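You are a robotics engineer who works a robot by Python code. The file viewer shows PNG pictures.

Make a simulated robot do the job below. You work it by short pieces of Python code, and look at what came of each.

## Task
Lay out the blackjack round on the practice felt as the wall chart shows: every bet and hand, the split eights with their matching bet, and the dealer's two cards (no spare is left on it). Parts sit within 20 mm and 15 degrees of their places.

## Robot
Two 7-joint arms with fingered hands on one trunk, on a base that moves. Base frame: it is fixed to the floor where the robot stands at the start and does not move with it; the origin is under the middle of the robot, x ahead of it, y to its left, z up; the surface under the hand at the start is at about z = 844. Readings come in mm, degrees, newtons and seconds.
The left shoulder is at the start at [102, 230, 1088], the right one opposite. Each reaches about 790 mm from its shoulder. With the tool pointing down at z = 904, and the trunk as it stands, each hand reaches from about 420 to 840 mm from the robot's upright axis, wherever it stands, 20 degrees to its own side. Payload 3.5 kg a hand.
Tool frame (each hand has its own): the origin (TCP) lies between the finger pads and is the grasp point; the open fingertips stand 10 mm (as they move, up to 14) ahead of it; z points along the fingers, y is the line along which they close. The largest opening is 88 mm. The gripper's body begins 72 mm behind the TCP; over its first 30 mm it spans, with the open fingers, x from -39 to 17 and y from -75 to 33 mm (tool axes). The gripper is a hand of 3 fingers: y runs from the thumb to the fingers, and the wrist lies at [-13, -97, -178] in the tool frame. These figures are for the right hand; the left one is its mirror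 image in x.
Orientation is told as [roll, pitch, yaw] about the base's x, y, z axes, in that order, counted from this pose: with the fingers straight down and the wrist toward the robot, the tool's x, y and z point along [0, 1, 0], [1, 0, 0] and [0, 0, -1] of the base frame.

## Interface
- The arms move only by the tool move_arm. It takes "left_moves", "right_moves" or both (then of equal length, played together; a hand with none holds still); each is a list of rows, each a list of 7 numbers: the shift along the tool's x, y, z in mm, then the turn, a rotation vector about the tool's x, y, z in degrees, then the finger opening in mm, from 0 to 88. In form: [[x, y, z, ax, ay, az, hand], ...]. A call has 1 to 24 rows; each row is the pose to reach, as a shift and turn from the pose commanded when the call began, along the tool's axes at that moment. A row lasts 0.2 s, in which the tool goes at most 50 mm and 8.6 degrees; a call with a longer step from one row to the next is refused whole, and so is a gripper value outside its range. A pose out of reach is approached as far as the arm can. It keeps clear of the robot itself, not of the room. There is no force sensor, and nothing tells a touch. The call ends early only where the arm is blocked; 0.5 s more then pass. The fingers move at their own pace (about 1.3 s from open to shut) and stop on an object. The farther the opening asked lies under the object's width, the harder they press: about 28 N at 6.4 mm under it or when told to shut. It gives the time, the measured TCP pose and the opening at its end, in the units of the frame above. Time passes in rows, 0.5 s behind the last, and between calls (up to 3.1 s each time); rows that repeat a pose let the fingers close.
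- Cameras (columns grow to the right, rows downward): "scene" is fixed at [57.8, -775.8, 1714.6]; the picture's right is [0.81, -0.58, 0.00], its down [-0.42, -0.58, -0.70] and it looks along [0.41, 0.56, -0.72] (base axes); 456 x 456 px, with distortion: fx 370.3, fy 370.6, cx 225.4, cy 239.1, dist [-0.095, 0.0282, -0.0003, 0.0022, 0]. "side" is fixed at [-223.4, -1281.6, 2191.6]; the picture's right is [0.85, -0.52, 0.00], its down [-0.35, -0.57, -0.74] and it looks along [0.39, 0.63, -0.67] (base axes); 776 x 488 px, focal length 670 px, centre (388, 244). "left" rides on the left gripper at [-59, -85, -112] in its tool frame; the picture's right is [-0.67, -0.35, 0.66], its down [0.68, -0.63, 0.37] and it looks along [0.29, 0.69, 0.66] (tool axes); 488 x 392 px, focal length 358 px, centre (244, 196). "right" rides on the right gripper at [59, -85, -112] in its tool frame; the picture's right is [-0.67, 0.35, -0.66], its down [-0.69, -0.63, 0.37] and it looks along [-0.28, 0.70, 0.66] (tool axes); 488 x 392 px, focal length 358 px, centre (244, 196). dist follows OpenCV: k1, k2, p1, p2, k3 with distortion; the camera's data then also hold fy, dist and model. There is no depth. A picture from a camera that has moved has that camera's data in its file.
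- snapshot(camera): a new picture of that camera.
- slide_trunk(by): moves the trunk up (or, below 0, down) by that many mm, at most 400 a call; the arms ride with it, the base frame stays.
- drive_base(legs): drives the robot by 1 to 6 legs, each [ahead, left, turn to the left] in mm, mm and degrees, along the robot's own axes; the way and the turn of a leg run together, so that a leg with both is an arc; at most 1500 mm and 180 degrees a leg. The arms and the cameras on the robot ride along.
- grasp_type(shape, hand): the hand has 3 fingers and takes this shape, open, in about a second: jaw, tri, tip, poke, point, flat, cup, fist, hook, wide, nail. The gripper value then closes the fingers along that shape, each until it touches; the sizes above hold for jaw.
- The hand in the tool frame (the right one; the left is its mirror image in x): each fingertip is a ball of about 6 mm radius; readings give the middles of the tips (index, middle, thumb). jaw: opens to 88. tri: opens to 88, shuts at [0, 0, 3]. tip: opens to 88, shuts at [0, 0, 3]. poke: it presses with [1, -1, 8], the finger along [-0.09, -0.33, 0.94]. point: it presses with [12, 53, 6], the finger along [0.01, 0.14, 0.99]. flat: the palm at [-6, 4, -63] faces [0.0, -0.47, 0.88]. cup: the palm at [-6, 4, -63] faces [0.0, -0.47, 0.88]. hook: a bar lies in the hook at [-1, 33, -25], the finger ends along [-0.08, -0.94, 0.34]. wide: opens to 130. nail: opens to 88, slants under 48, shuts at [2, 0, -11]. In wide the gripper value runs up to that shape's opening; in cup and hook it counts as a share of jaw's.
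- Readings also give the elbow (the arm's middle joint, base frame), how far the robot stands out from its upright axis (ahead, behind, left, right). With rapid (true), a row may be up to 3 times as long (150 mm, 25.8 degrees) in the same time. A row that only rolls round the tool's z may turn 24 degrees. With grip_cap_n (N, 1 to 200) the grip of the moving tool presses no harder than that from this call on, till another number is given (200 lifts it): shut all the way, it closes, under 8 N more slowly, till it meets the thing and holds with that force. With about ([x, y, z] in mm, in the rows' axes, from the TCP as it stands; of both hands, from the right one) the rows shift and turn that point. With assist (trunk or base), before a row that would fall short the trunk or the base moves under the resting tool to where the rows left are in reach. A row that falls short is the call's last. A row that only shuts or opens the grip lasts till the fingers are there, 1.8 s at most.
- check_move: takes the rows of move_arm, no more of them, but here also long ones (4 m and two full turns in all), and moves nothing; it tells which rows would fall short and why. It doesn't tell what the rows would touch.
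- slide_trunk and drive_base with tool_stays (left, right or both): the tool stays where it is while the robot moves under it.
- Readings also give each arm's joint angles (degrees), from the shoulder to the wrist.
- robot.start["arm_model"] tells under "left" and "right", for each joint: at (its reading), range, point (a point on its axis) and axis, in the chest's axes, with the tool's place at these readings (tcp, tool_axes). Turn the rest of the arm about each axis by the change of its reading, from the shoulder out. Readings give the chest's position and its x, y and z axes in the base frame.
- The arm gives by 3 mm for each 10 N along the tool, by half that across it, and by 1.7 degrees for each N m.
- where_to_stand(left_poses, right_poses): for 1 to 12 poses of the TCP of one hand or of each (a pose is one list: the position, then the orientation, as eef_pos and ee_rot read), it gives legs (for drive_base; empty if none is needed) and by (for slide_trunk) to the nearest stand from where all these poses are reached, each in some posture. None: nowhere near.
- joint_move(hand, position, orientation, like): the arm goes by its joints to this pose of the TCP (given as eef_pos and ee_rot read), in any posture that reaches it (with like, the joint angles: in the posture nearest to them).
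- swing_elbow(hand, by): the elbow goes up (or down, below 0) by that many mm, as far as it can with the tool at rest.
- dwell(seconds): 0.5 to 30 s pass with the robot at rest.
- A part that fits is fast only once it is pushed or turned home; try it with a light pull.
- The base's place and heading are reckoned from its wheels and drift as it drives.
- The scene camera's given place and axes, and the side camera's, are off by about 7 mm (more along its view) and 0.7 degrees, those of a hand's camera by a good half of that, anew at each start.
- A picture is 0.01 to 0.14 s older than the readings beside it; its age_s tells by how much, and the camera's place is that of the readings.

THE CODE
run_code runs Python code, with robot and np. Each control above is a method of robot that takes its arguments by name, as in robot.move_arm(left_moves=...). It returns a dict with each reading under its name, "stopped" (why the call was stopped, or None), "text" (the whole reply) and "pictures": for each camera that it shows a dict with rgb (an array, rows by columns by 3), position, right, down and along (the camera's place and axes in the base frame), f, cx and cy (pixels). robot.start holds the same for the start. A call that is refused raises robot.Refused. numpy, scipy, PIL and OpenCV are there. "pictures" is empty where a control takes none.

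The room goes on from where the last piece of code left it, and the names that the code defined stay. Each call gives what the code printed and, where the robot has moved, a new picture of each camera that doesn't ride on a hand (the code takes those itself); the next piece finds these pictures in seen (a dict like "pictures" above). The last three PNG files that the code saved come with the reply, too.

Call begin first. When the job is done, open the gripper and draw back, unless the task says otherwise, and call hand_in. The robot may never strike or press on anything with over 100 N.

Request:
begin()

```text
The code runs in /workdir/runs/start0.
time_s: 0.0
left_eef_pos: [466.9, -16.4, 1158.3]
left_ee_rot: [0.1, 0.1, 0.0]
left_width: 87.8
left_shape: jaw
left_fingertips: [[-4.2, 49.2, 2.3], [8.9, 49.9, 2.3], [0.0, -49.5, 0.8]]
left_joint angles: [140.9, 45.5, -76.1, 97.1, 131.9, -114.2, 120.5]
left_elbow: [327.3, 280.8, 1282.3]
right_eef_pos: [289.7, -422.5, 1149.8]
right_ee_rot: [0.1, 0.1, 0.0]
right_width: 87.4
right_shape: jaw
right_fingertips: [[4.6, 49.4, 2.2], [-9.3, 50.1, 2.8], [0.6, -51.0, 1.1]]
right_joint angles: [-53.8, 85.3, 118.2, 119.1, 152.7, -119.0, 64.8]
right_elbow: [3.1, -526.1, 1134.8]
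trunk travel left (down, up): [-150.0, 305.0]
robot x, y, heading: [3.1, 1.8, 0.0]
stands out: [531.0, 234.0, 329.0, 600.0]
chest position: [45.7, -1.3, 1067.2]
chest axes: [[0.9697, 0.0004, -0.2443], [0.0, 1.0, 0.0015], [0.2443, -0.0015, 0.9697]]
at 0 s; pictures: scene, side
```

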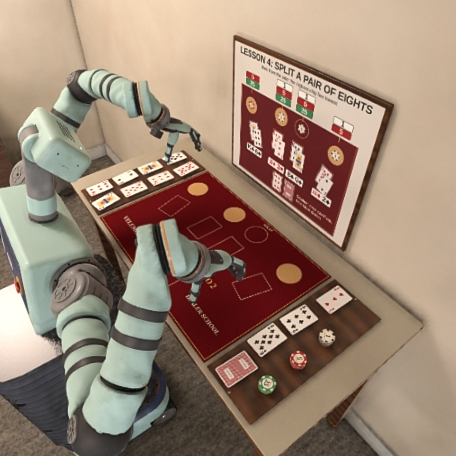

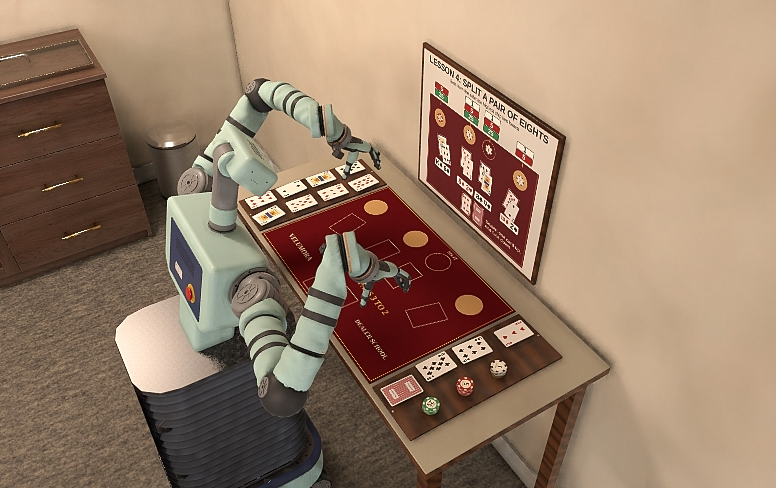

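```python
from PIL import Image
import cv2, json
print(robot.start.keys())
for k,v in robot.start.items():
    if k not in('pictures','text'): print(k,v)
P={}
for c in ['left','right']:
    r=robot.snapshot(camera=c)
    p=r['pictures'][c]; P[c]=p
    print({k:v for k,v in p.items() if k!='rgb'})
    Image.fromarray(p['rgb']).resize((976,784),Image.LANCZOS).save(c+'.png')
s=robot.start['pictures']['scene']
print({k:v for k,v in s.items() if k!='rgb'})
Image.fromarray(s['rgb']).crop((210,20,410,270)).resize((1000,1250),Image.LANCZOS).save('chart.png')
```

```text
dict_keys(['stopped', 'text', 'time_s', 'left_eef_pos', 'left_ee_rot', 'left_width', 'left_shape', 'left_fingertips', 'left_joint angles', 'left_elbow', 'right_eef_pos', 'right_ee_rot', 'right_width', 'right_shape', 'right_fingertips', 'right_joint angles', 'right_elbow', 'trunk travel left (down, up)', 'robot x, y, heading', 'stands out', 'chest position', 'chest axes', 'pictures', 'arm_model'])
stopped None
time_s 0.0
left_eef_pos [466.9, -16.4, 1158.3]
left_ee_rot [0.1, 0.1, 0.0]
left_width 87.8
left_shape jaw
left_fingertips [[-4.2, 49.2, 2.3], [8.9, 49.9, 2.3], [0.0, -49.5, 0.8]]
left_joint angles [140.9, 45.5, -76.1, 97.1, 131.9, -114.2, 120.5]
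left_elbow [327.3, 280.8, 1282.3]
right_eef_pos [289.7, -422.5, 1149.8]
right_ee_rot [0.1, 0.1, 0.0]
right_width 87.4
right_shape jaw
right_fingertips [[4.6, 49.4, 2.2], [-9.3, 50.1, 2.8], [0.6, -51.0, 1.1]]
right_joint angles [-53.8, 85.3, 118.2, 119.1, 152.7, -119.0, 64.8]
right_elbow [3.1, -526.1, 1134.8]
trunk travel left (down, up) [-150.0, 305.0]
robot x, y, heading [3.1, 1.8, 0.0]
stands out [531.0, 234.0, 329.0, 600.0]
chest position [45.7, -1.3, 1067.2]
chest axes [[0.9697, 0.0004, -0.2443], [0.0, 1.0, 0.0015], [0.2443, -0.0015, 0.9697]]
arm_model {'left': {'at': [140.89, 45.49, -76.1, 97.09, 131.91, -114.17, 120.51], 'range': [[-66.0, 170.0], [-23.0, 147.0], [-147.0, 147.0], [2.0, 144.0], [-164.0, 164.0], [-164.0, 164.0], [-172.0, 172.0]], 'point': [[37.0, 174.6, 0.4], [49.5, 231.6, 34.2], [99.5, 254.4, 105.9], [219.2, 279.6, 280.0], [238.5, 192.8, 315.9], [245.1, 0.3, 342.2], [288.0, 0.2, 307.8]], 'axis': [[0.0004, -0.9558, -0.2941], [-0.7775, -0.1852, 0.6009], [-0.5535, -0.252, -0.7938], [0.8265, -0.0483, -0.5609], [-0.0339, 0.9903, -0.1352], [-0.8571, 0.439, -0.2695], [-0.7797, 0.0013, 0.6261]], 'slides': [False, False, False, False, False, False, False], 'tcp': [382.7, -12.7, 193.7], 'tool_axes': [[0.0, 1.0, -0.0021], [0.9693, 0.0005, 0.2459], [0.2459, -0.0021, -0.9693]]}, 'right': {'at': [-53.85, 85.3, 118.24, 119.11, 152.72, -119.04, 64.81], 'range': [[-66.0, 170.0], [-23.0, 147.0], [-147.0, 147.0], [2.0, 144.0], [-164.0, 164.0], [-164.0, 164.0], [-172.0, 172.0]], 'point': [[36.9, -171.4, 0.9], [20.8, -236.3, 8.8], [-6.4, -322.3, 14.6], [-59.1, -524.5, 55.0], [-17.7, -511.5, 140.6], [75.1, -431.2, 291.3], [118.0, -431.3, 256.9]], 'axis': [[-0.0011, -0.9549, 0.2969], [-0.5918, 0.24, 0.7695], [-0.3015, -0.9513, 0.0648], [-0.8751, 0.3031, 0.3773], [0.4774, 0.413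, 0.7756], [0.8808, -0.3676, 0.2985], [0.7797, -0.0009, -0.6262]], 'slides': [False, False, False, False, False, False, False], 'tcp': [212.7, -418.8, 142.7], 'tool_axes': [[-0.0004, 1.0, -0.0019], [0.9693, 0.0009, 0.2458], [0.2458, -0.0018, -0.9693]]}}
{'position': array([ 380.7,  -75.8, 1270.1]), 'right': array([-0.3485, -0.6703, -0.6551]), 'down': array([-0.6315,  0.6845, -0.3644]), 'along': array([ 0.6927,  0.2867, -0.6618]), 'f': 358.1, 'cx': 244.0, 'cy': 196.0, 'age_s': 0.022}
{'position': array([ 204.2, -363.3, 1263.9]), 'right': array([ 0.3499, -0.6713,  0.6533]), 'down': array([-0.6293, -0.6851, -0.3669]), 'along': array([ 0.694 , -0.2827, -0.6622]), 'f': 358.1, 'cx': 244.0, 'cy': 196.0, 'age_s': 0.026}
{'position': array([  57.8, -775.8, 1714.6]), 'right': array([ 0.811, -0.585,  0.   ]), 'down': array([-0.4205, -0.5829, -0.6952]), 'along': array([ 0.4067,  0.5639, -0.7188]), 'f': 370.3, 'cx': 225.4, 'cy': 239.1, 'fy': 370.6, 'dist': array([-0.095 ,  0.0282, -0.0003,  0.0022,  0.    ]), 'model': 'radial', 'age_s': 0.035}
at 0 s; pictures: left.png, right.png, chart.png
```

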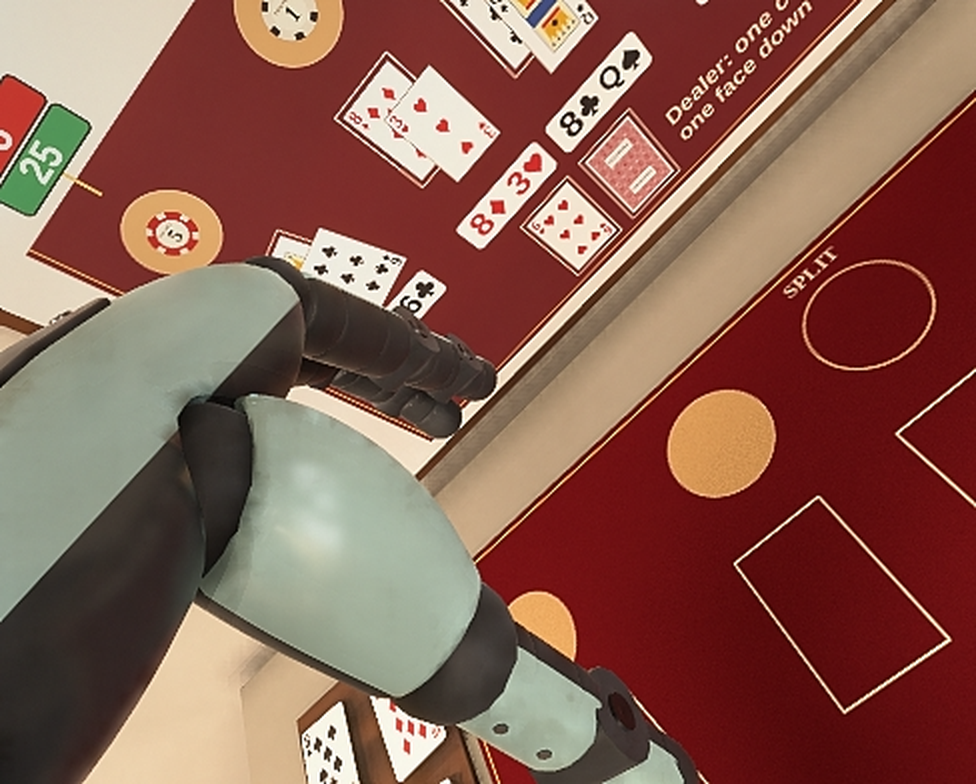

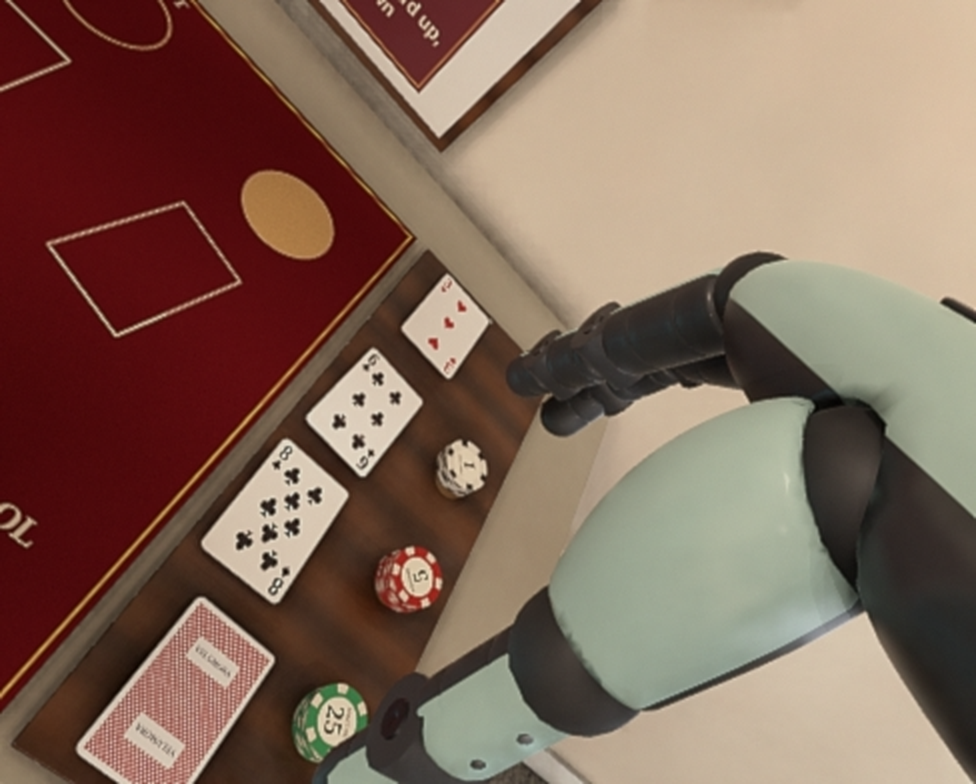

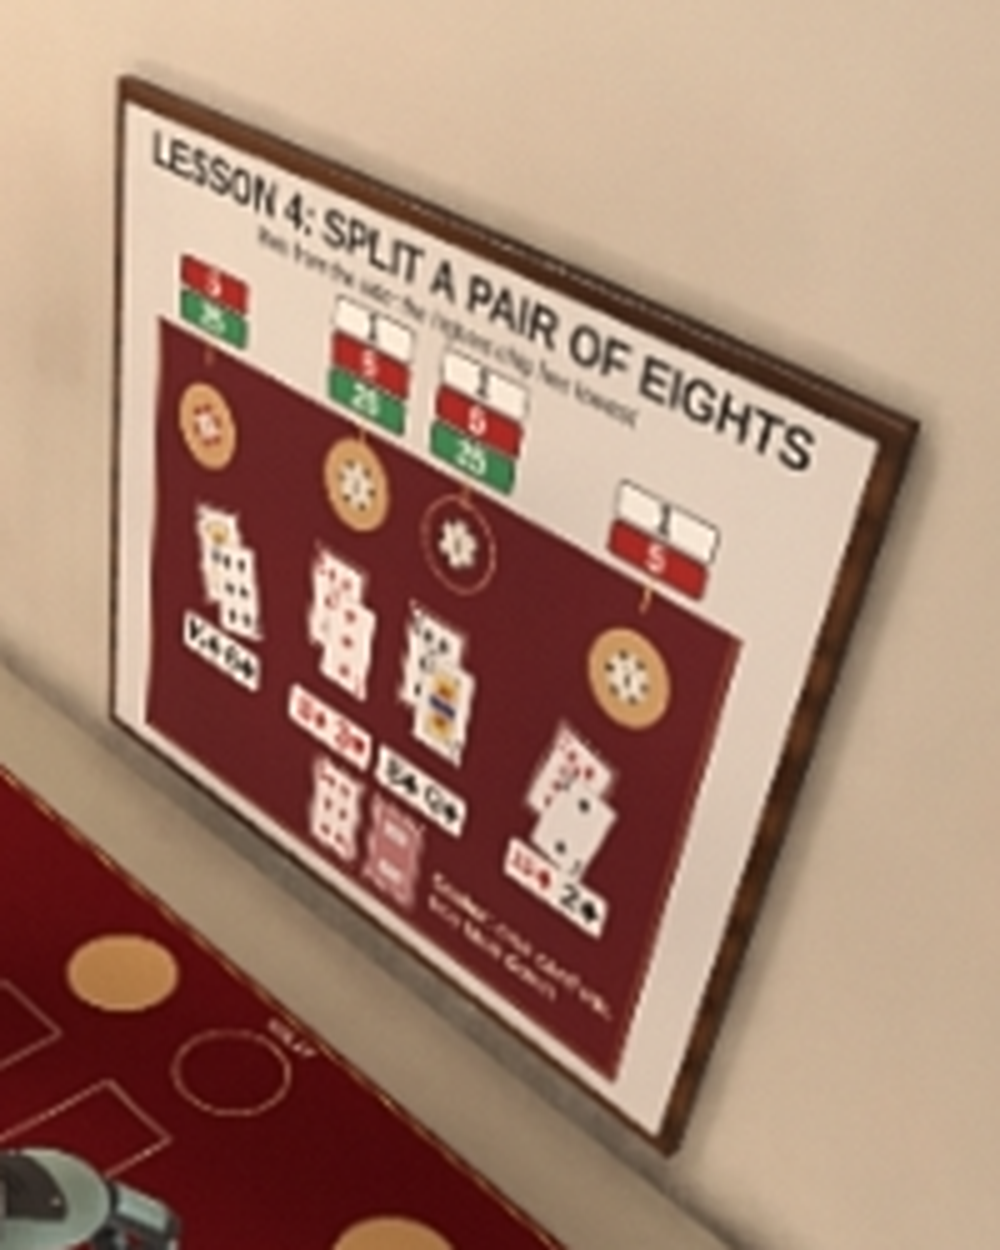

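```python
from scipy.spatial.transform import Rotation as Rot
from PIL import ImageDraw
R0=np.array([[0,1,0],[1,0,0],[0,0,-1.]]).T
def RofE(e): return Rot.from_euler('xyz',e,degrees=True).as_matrix()@R0
def EofR(R): return Rot.from_matrix(R@R0.T).as_euler('xyz',degrees=True)
def proj(p,X):
    X=np.asarray(X,float); d=X-p['position']
    x=d@p['right']; y=d@p['down']; z=d@p['along']
    z=np.where(z<1,1e-3,z)
    x=x/z;y=y/z
    if 'dist' in p:
        k1,k2,p1,p2,k3=p['dist']; r2=x*x+y*y; k=1+k1*r2+k2*r2*r2+k3*r2**3
        x,y=x*k+2*p1*x*y+p2*(r2+2*x*x), y*k+p1*(r2+2*y*y)+2*p2*x*y
    return np.stack([p['f']*x+p['cx'],p.get('fy',p['f'])*y+p['cy']],-1)
def ray(p,u,v):
    x=(u-p['cx'])/p['f']; y=(v-p['cy'])/p.get('fy',p['f'])
    if 'dist' in p:
        x,y=cv2.undistortPoints(np.array([[[x,y]]],float),np.eye(3),np.array(p['dist'],float))[0,0]
    d=x*p['right']+y*p['down']+p['along']; return d/np.linalg.norm(d)
def onz(p,u,v,z):
    d=ray(p,u,v); return p['position']+d*(z-p['position'][2])/d[2]
def topmap(p,z,xr,yr,s=1.0,grid=50,interp=cv2.INTER_CUBIC):
    # picture up = +x, picture left = +y
    xs=np.arange(xr[1],xr[0],-1/s); ys=np.arange(yr[1],yr[0],-1/s)
    Y,X=np.meshgrid(ys,xs); uv=proj(p,np.stack([X,Y,np.full_like(X,z)],-1)).astype(np.float32)
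    im=cv2.remap(p['rgb'],uv[...,0],uv[...,1],interp)
    if grid:
        im=np.ascontiguousarray(im); ov=im.copy()
        for x in range(int(np.ceil(xr[0]/grid))*grid,int(xr[1])+1,grid):
            r=int(round((xr[1]-x)*s)); cv2.line(ov,(0,r),(im.shape[1],r),(0,255,255),1)
        for y in range(int(np.ceil(yr[0]/grid))*grid,int(yr[1])+1,grid):
            c=int(round((yr[1]-y)*s)); cv2.line(ov,(c,0),(c,im.shape[0]),(0,255,255),1)
        im=cv2.addWeighted(ov,0.3,im,0.7,0)
        for x in range(int(np.ceil(xr[0]/grid))*grid,int(xr[1])+1,grid):
            r=int(round((xr[1]-x)*s)); cv2.putText(im,str(x),(2,r-2),0,0.4,(0,255,255),1)
        for y in range(int(np.ceil(yr[0]/grid))*grid,int(yr[1])+1,grid):
            c=int(round((yr[1]-y)*s)); cv2.putText(im,str(y),(c+2,12),0,0.4,(0,255,255),1)
    return im
def save(im,n): Image.fromarray(np.ascontiguousarray(im)).save(n+'.png')
S0=robot.start['pictures']
save(topmap(S0['scene'],844,(200,850),(-700,700),1.0),'m_scene')
save(topmap(S0['side'],844,(200,850),(-700,700),1.0),'m_side')
save(topmap(P['right'],844,(200,850),(-700,100),1.5),'m_right')
```

```text
at 0 s; pictures: m_scene.png, m_side.png, m_right.png
```

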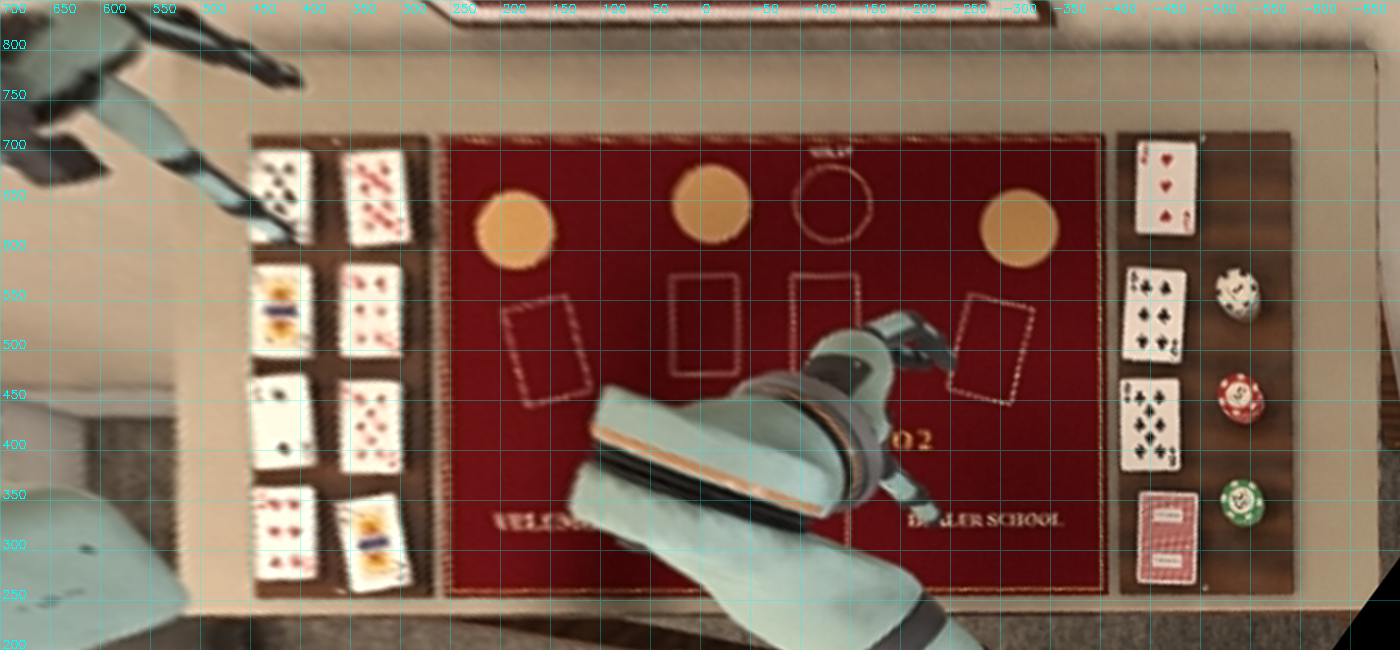

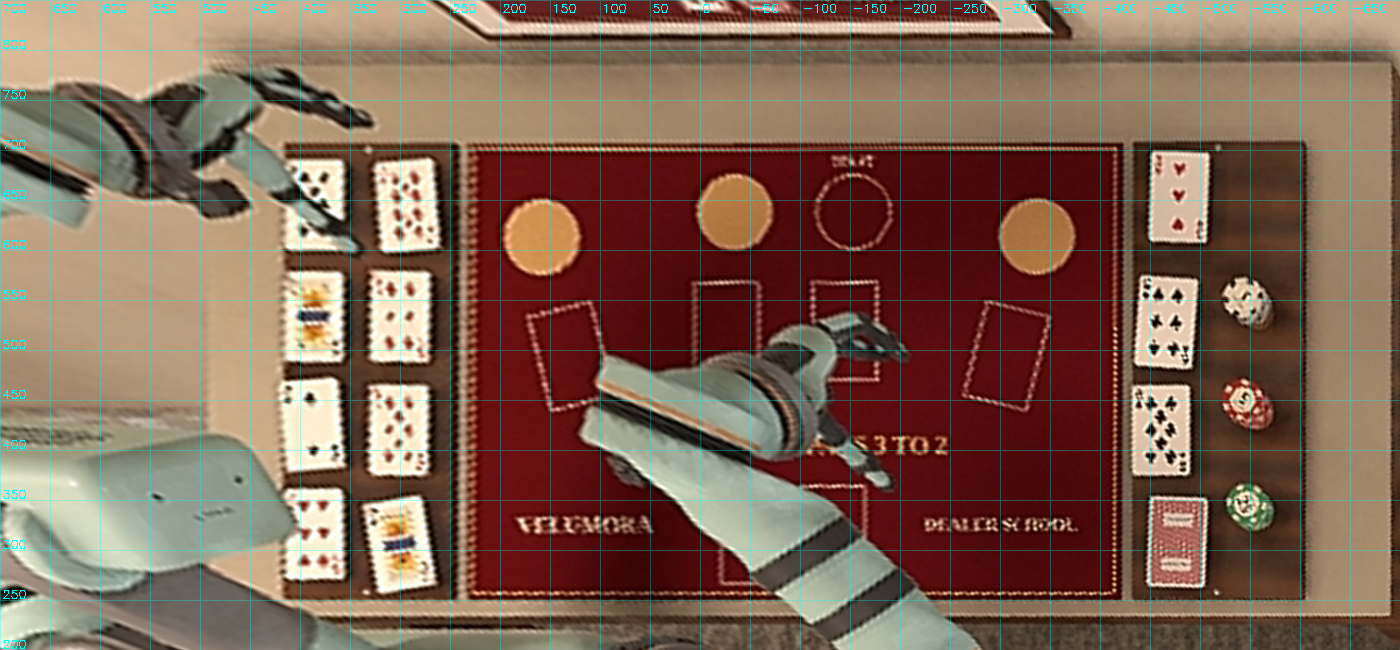

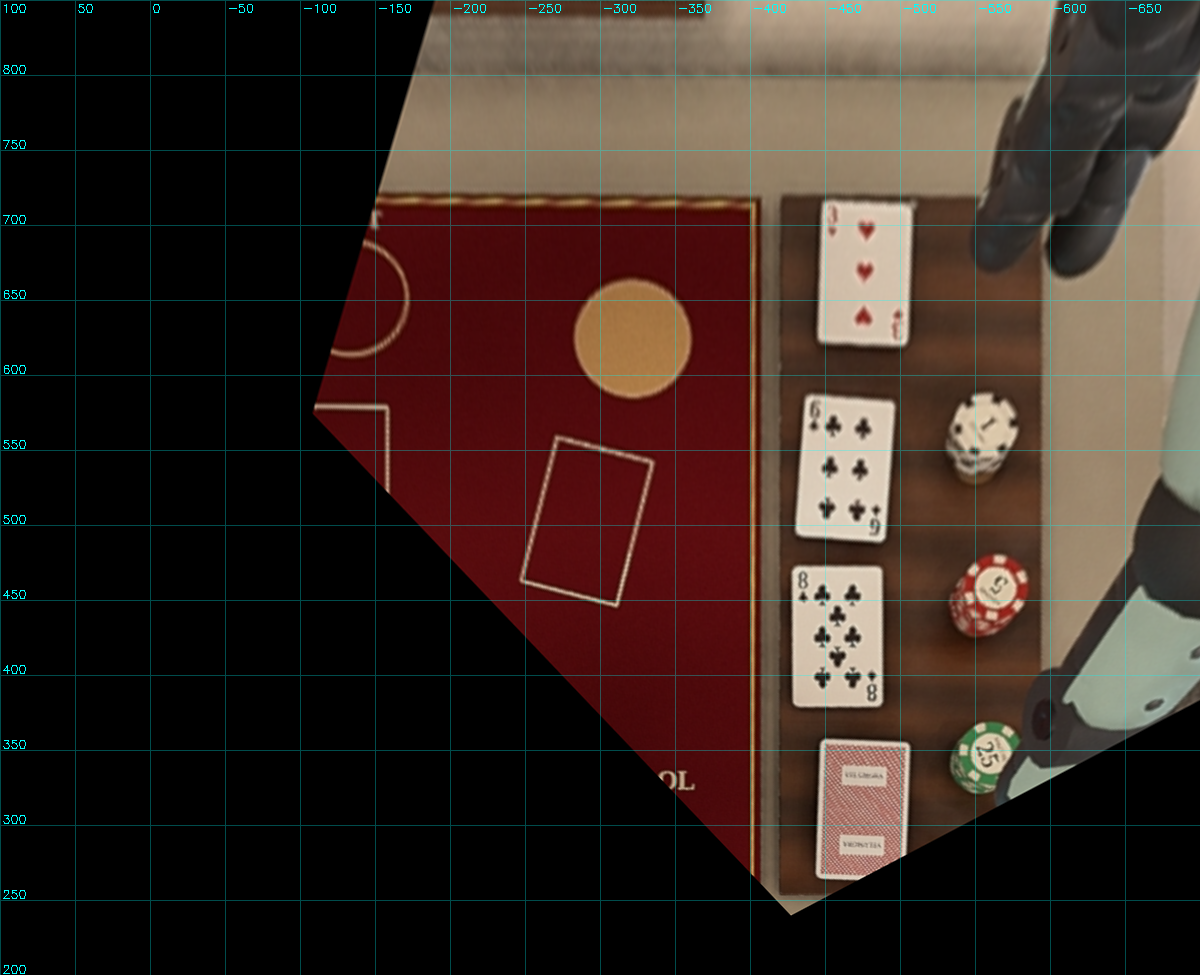

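```python
LAST={'r':robot.start}
def upd(r):
    LAST['r']=r
    if r.get('stopped'): print('STOPPED:',r['stopped'])
    return r
def pose(h):
    r=LAST['r']; return np.array(r[h+'_eef_pos'],float),RofE(r[h+'_ee_rot'])
W={'left':88.,'right':88.}
def mkrows(p0,Ra,wps,w0,step=40,ang=7.5):
    # wps: list of (pos,R,width[,step])
    rows=[]; pp,Rp,wp=p0,Ra,w0
    for wpnt in wps:
        p,R,w=wpnt[:3]; st=wpnt[3] if len(wpnt)>3 else step
        p=np.array(p,float)
        rv=Rot.from_matrix(Rp.T@R).as_rotvec()
        n=max(1,int(np.ceil(max(np.linalg.norm(p-pp)/st,np.degrees(np.linalg.norm(rv))/ang))))
        for i in range(1,n+1):
            t=i/n; pi=pp+(p-pp)*t; Ri=Rp@Rot.from_rotvec(rv*t).as_matrix()
            rows.append((pi,Ri,w))
        pp,Rp,wp=p,R,w
    return rows
def torel(p0,Ra,rows):
    return [[float(a) for a in list(Ra.T@(p-p0))+list(np.degrees(Rot.from_matrix(Ra.T@R).as_rotvec()))+[w]] for p,R,w in rows]
def st(h):
    r=LAST['r']; print(h,r[h+'_eef_pos'],r[h+'_ee_rot'],'w',r[h+'_width'],'j',r[h+'_joint angles'],'elb',r[h+'_elbow'])
def path(h,wps,step=40,ang=7.5,check=False,**kw):
    p0,Ra=pose(h); rows=mkrows(p0,Ra,wps,W[h],step,ang)
    if check:
        rr=torel(p0,Ra,rows)
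        if len(rr)>24: rr=[rr[int(i)] for i in np.linspace(0,len(rr)-1,24)]
        return robot.check_move(**{h+'_moves':rr})
    while rows:
        ch,rows=rows[:24],rows[24:]
        r=upd(robot.move_arm(**{h+'_moves':torel(p0,Ra,ch)},**kw)); W[h]=ch[-1][2]
        if r.get('stopped'): break
        p0,Ra=ch[-1][0],ch[-1][1]
    return r
def goto(h,p,e,w=None,**kw):
    R=RofE(e) if np.size(e)==3 else e
    return path(h,[(p,R,W[h] if w is None else w)],**kw)
def snap(c,name=None,sc=2):
    r=upd(robot.snapshot(camera=c)); p=r['pictures'][c]
    if name: Image.fromarray(p['rgb']).resize((p['rgb'].shape[1]*sc,p['rgb'].shape[0]*sc),Image.LANCZOS).save(name+'.png')
    return p
print(goto('left',[430,330,1100],[0,0,0],check=True)['text'])
print(goto('right',[420,-250,1150],[0,-35,0],check=True)['text'])
```

```text
every row is in reach
left fingertips at the last pose, as now bent (base frame): [[478.0, 326.0, 1100.0], [479.0, 340.0, 1098.0], [379.0, 331.0, 1100.0]]
every row is in reach
right fingertips at the last pose, as now bent (base frame): [[460.0, -243.0, 1179.0], [462.0, -257.0, 1179.0], [379.0, -249.0, 1123.0]]
at 0 s; pictures: scene, side
```

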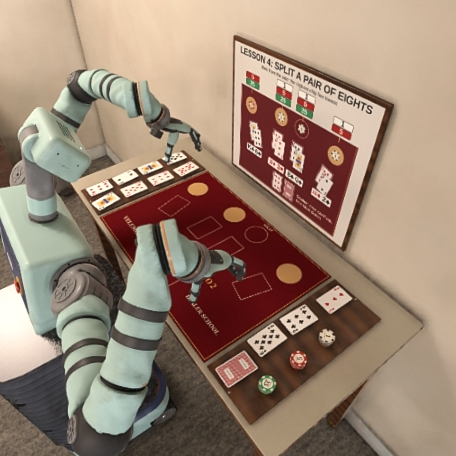

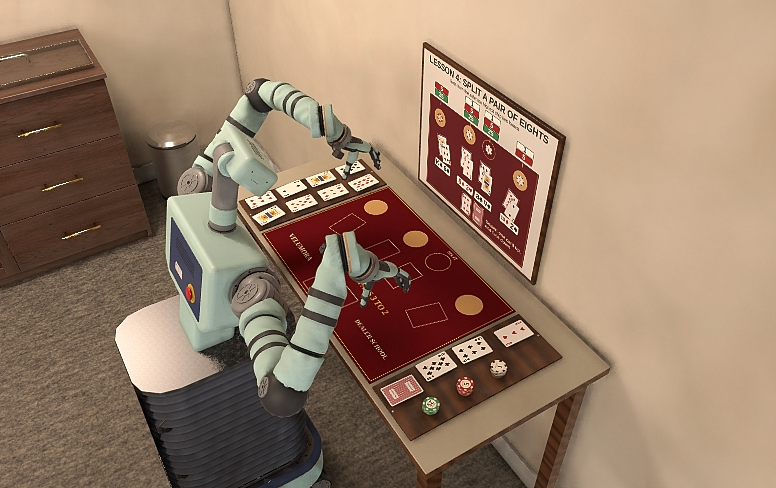

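```python
goto('left',[380,440,1080],[0,0,0]); st('left')
pl=snap('left','left')
goto('right',[470,-250,1130],[0,-30,15]); st('right')
pr=snap('right','right')
def wallmap(p,x,yr,zr,s=2):
    ys=np.arange(yr[1],yr[0],-1/s); zs=np.arange(zr[1],zr[0],-1/s)
    Y,Z=np.meshgrid(ys,zs); uv=proj(p,np.stack([np.full_like(Y,x),Y,Z],-1)).astype(np.float32)
    return cv2.remap(p['rgb'],uv[...,0],uv[...,1],cv2.INTER_CUBIC)
save(wallmap(pr,795,(-380,260),(830,1350),2),'wall')
```

```text
left [378.5, 440.9, 1083.2] [0.1, 0.1, 0.0] w 87.8 j [119.5, 132.2, -77.8, 122.0, 131.5, -91.4, 45.8] elb [23.9, 515.2, 1143.4]
Traceback (most recent call last):
  File "code4", line 4, in <module>
    goto('right',[470,-250,1130],[0,-30,15]); st('right')
    ~~~~^^^^^^^^^^^^^^^^^^^^^^^^^^^^^^^^^^^^
  File "code3", line 41, in goto
    return path(h,[(p,R,W[h] if w is None else w)],**kw)
  File "code3", line 28, in path
    p0,Ra=pose(h); rows=mkrows(p0,Ra,wps,W[h],step,ang)
          ~~~~^^^
  File "code3", line 8, in pose
    r=LAST['r']; return np.array(r[h+'_eef_pos'],float),RofE(r[h+'_ee_rot'])
                                 ~^^^^^^^^^^^^^^
KeyError: 'right_eef_pos'
at 4 s; pictures: scene, side, left.png
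```

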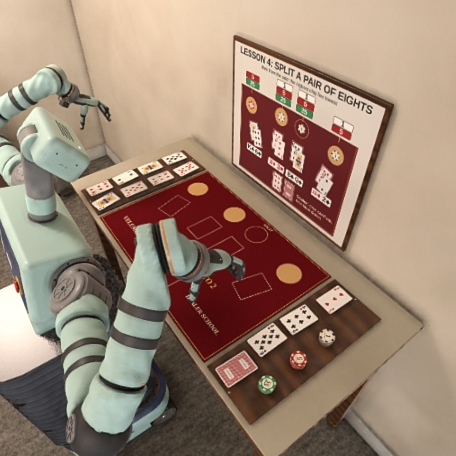

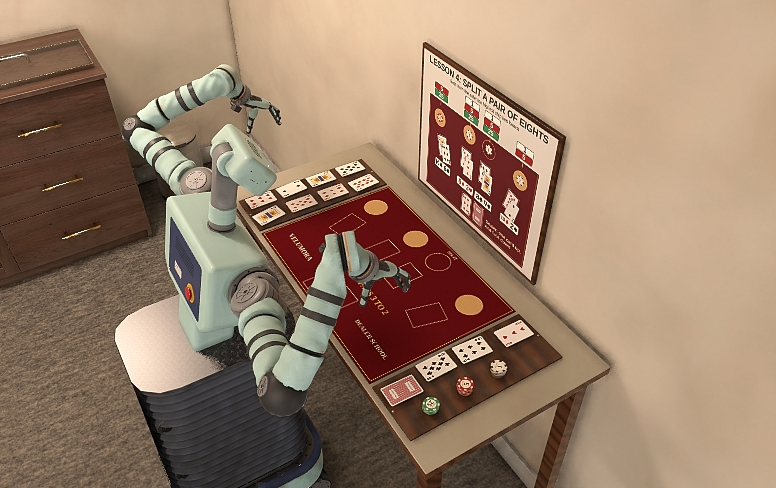

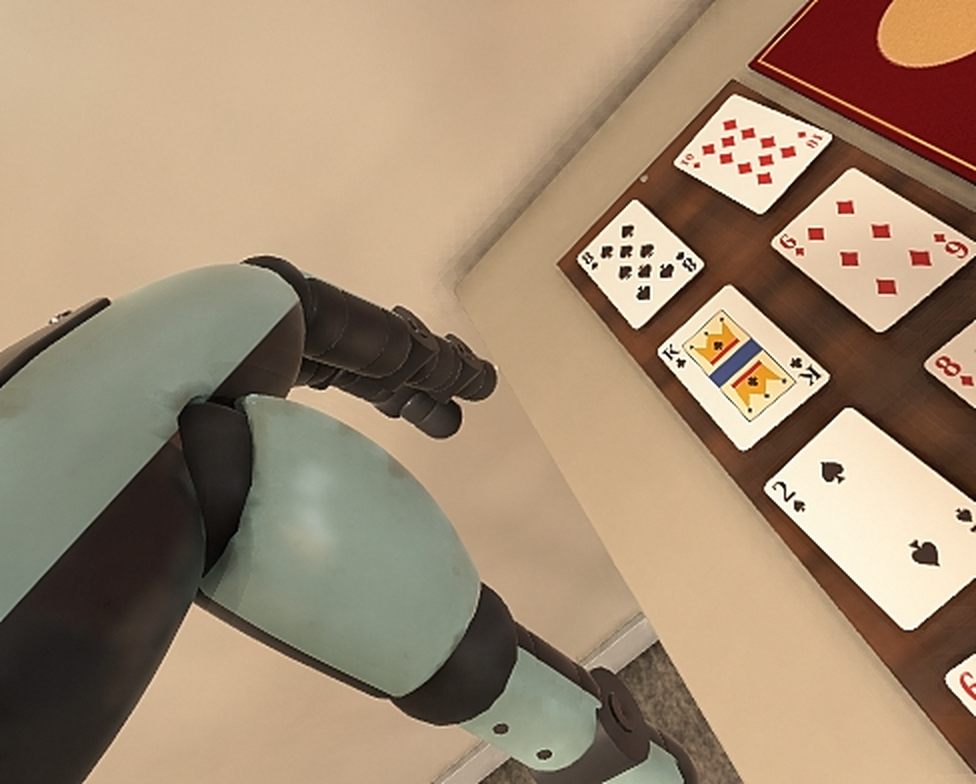

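```python
LAST['r']=dict(robot.start)
def upd(r):
    LAST['r'].update(r)
    if r.get('stopped'): print('STOPPED:',r['stopped'])
    return r
upd(robot.dwell(seconds=0.5)); st('left'); st('right')
goto('right',[470,-250,1130],[0,-30,15]); st('right')
pr=snap('right','right')
def wallmap(p,x,yr,zr,s=2):
    ys=np.arange(yr[1],yr[0],-1/s); zs=np.arange(zr[1],zr[0],-1/s)
    Y,Z=np.meshgrid(ys,zs); uv=proj(p,np.stack([np.full_like(Y,x),Y,Z],-1)).astype(np.float32)
    return cv2.remap(p['rgb'],uv[...,0],uv[...,1],cv2.INTER_CUBIC)
save(wallmap(pr,795,(-380,260),(830,1350),2),'wall')
```

```text
left [378.6, 440.8, 1083.1] [0.1, 0.1, 0.0] w 87.8 j [119.5, 132.2, -77.8, 122.0, 131.6, -91.4, 45.8] elb [27.9, 519.3, 1144.3]
right [289.8, -421.4, 1151.6] [0.1, 0.1, 0.0] w 87.4 j [-53.8, 85.4, 118.0, 118.9, 152.6, -119.0, 64.7] elb [3.1, -526.1, 1134.8]
right [470.1, -248.9, 1129.7] [-0.2, -29.8, 15.3] w 87.5 j [-40.2, 108.5, 86.6, 130.6, 91.7, -59.5, 68.8] elb [121.6, -521.6, 1172.1]
at 7 s; pictures: scene, side, right.png, wall.png
```

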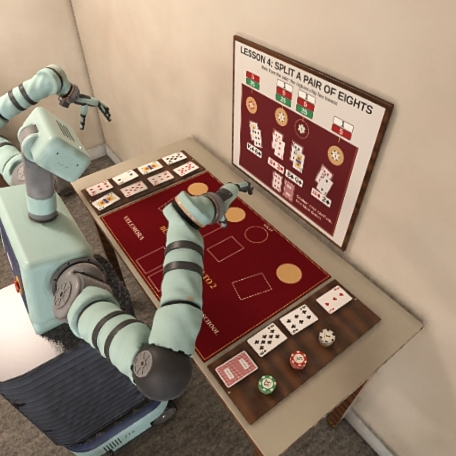

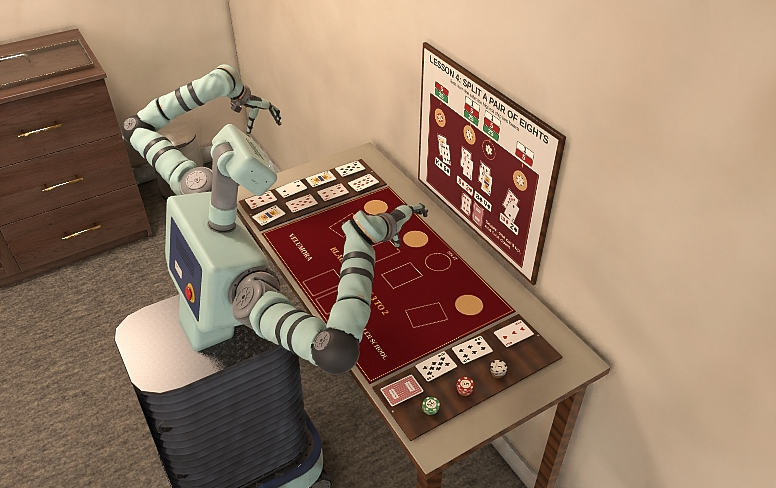

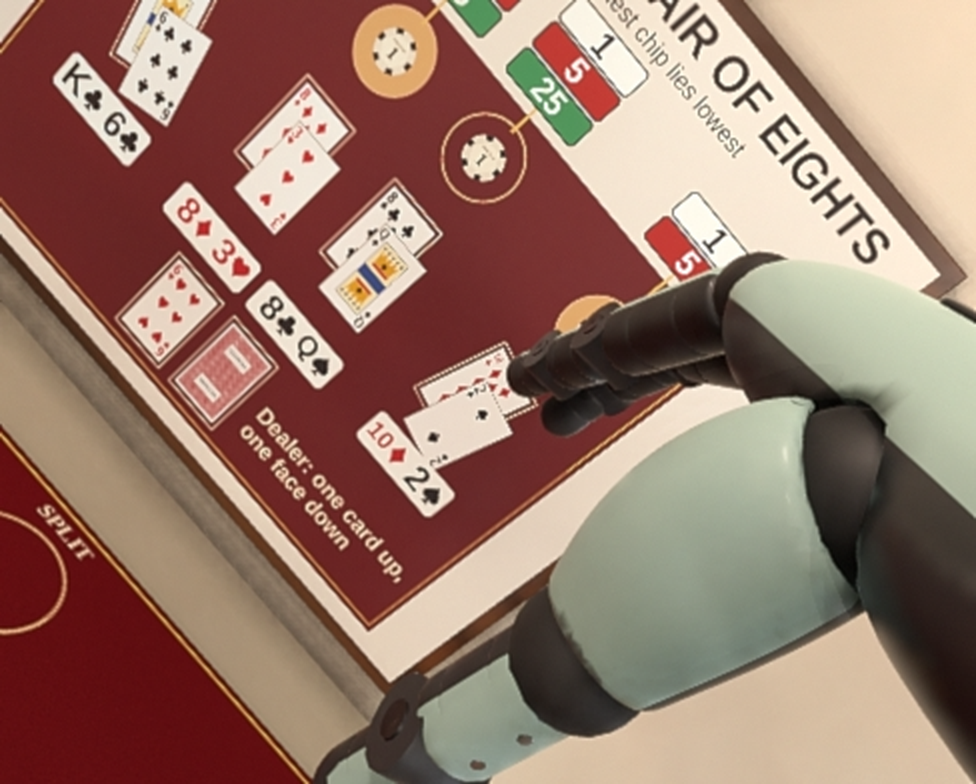

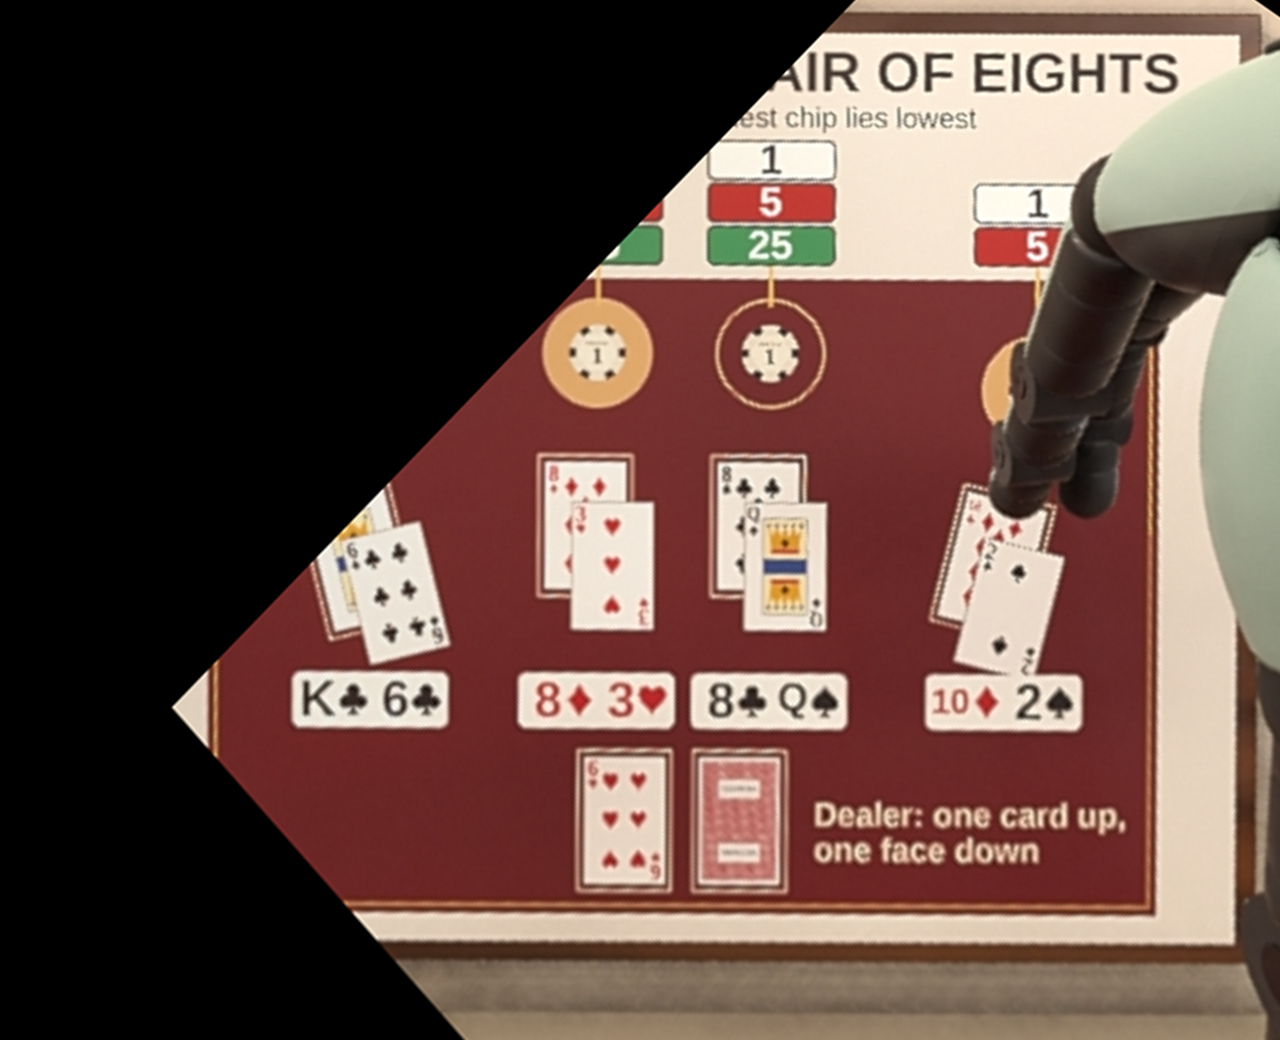

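```python
CH=[pr]
goto('right',[470,-150,1130],[0,-33,32]); st('right')
p=snap('right'); CH.append(p)
save(wallmap(p,795,(-380,260),(830,1350),2),'wall1')
goto('right',[500,-380,1100],[0,-30,10]); st('right')
p=snap('right'); CH.append(p)
save(wallmap(p,795,(-380,260),(830,1350),2),'wall2')
```

```text
right [470.7, -149.4, 1131.5] [-0.2, -33.2, 31.7] w 87.5 j [-38.9, 119.3, 83.5, 130.2, 84.7, -43.3, 66.7] elb [165.4, -494.5, 1198.9]
right [497.8, -379.8, 1097.6] [0.1, -30.2, 10.1] w 87.5 j [-42.8, 96.7, 75.7, 119.4, 94.2, -45.5, 41.3] elb [74.7, -534.1, 1138.0]
at 10 s; pictures: scene, side, wall1.png, wall2.png
```

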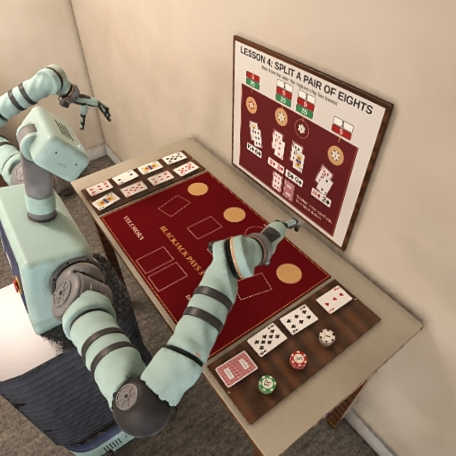

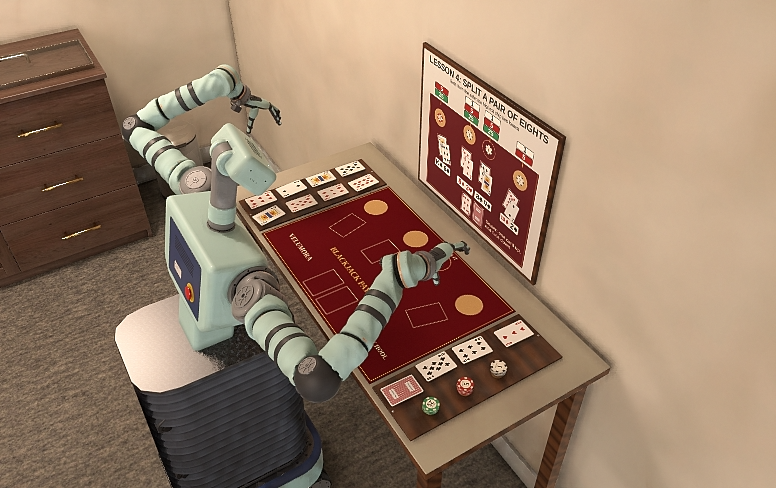

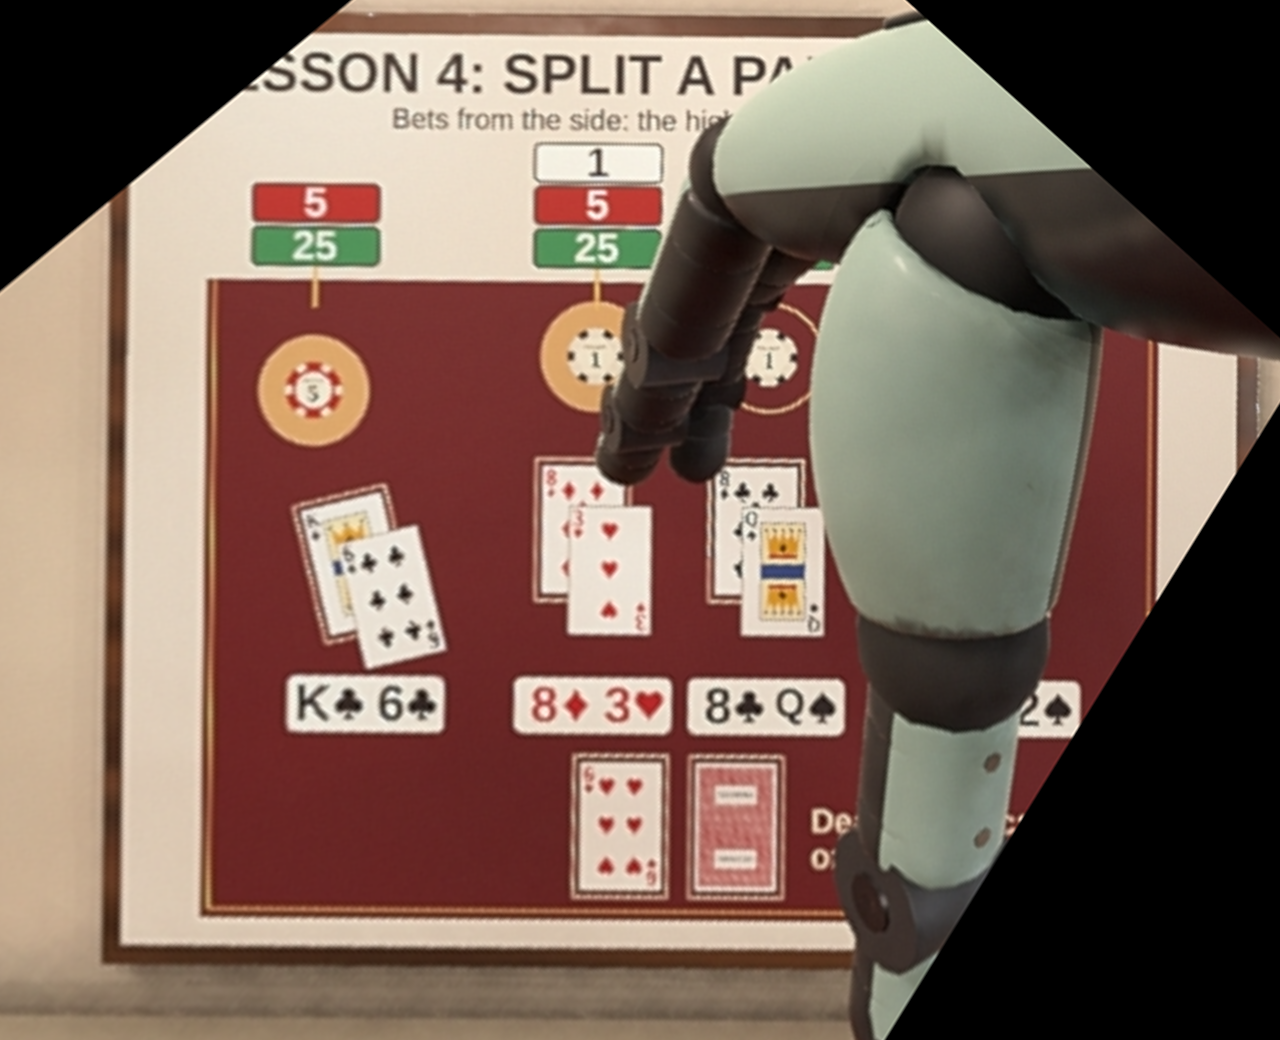

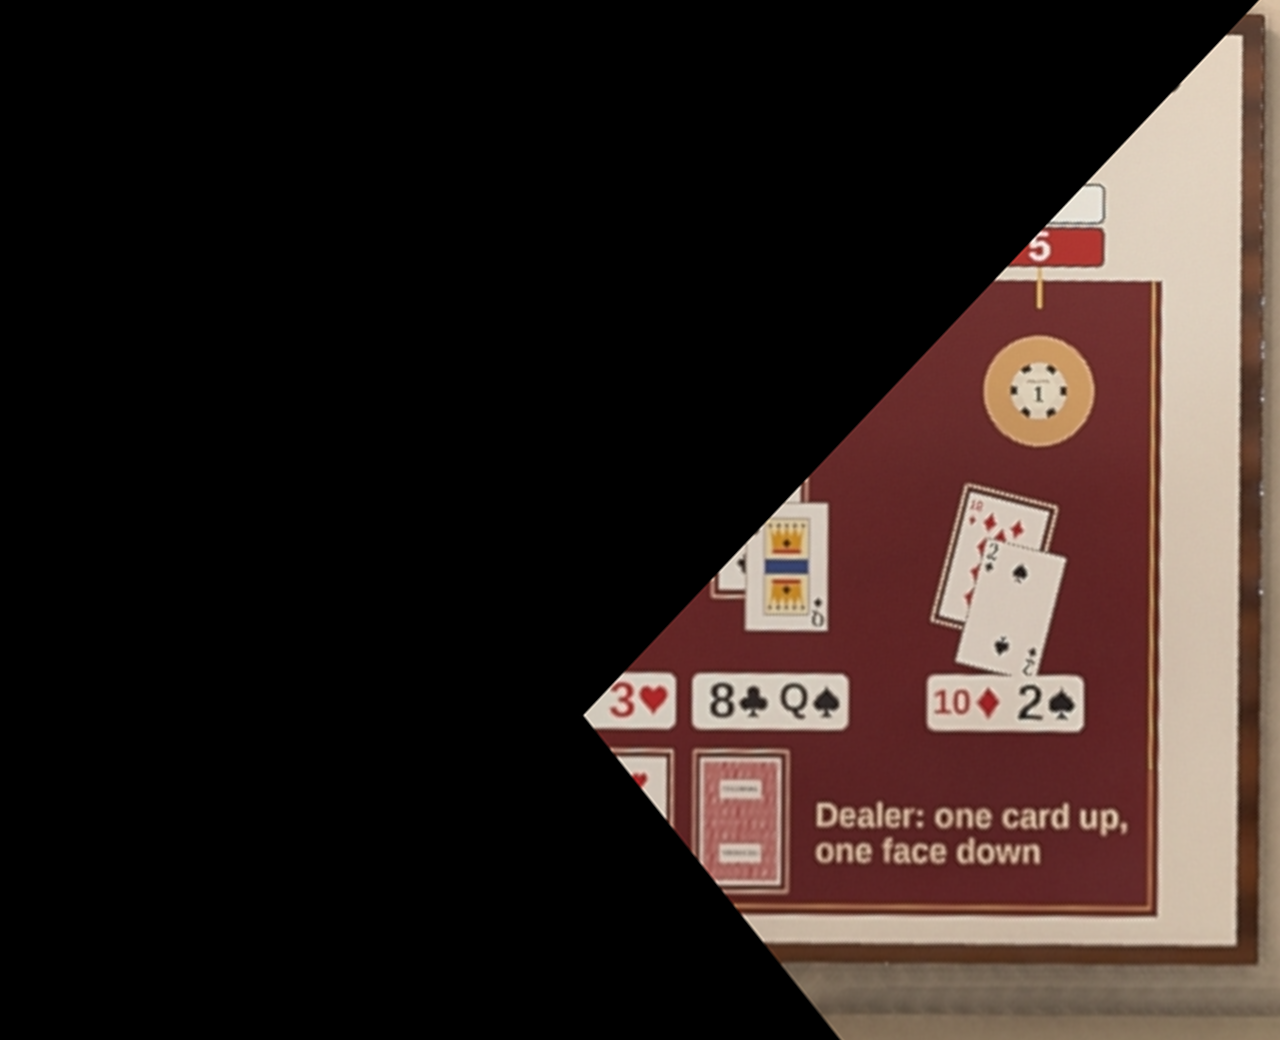

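```python
V=[]
goto('right',[450,-560,990],[0,0,0]); st('right')
p=snap('right','r1'); V.append(p)
goto('right',[420,-570,930],[0,0,-20]); st('right')
p=snap('right','r2'); V.append(p)
```

```text
right [451.6, -559.6, 990.8] [0.1, 0.4, -0.1] w 87.5 j [-47.5, 97.0, 66.2, 91.6, 122.6, -69.7, 16.8] elb [73.4, -534.7, 1134.5]
right [421.4, -570.9, 929.7] [0.2, -0.1, -19.6] w 87.5 j [-45.0, 88.5, 58.2, 104.7, 98.9, -65.8, 45.4] elb [36.9, -538.6, 1103.5]
at 13 s; pictures: scene, side, r1.png, r2.png
```

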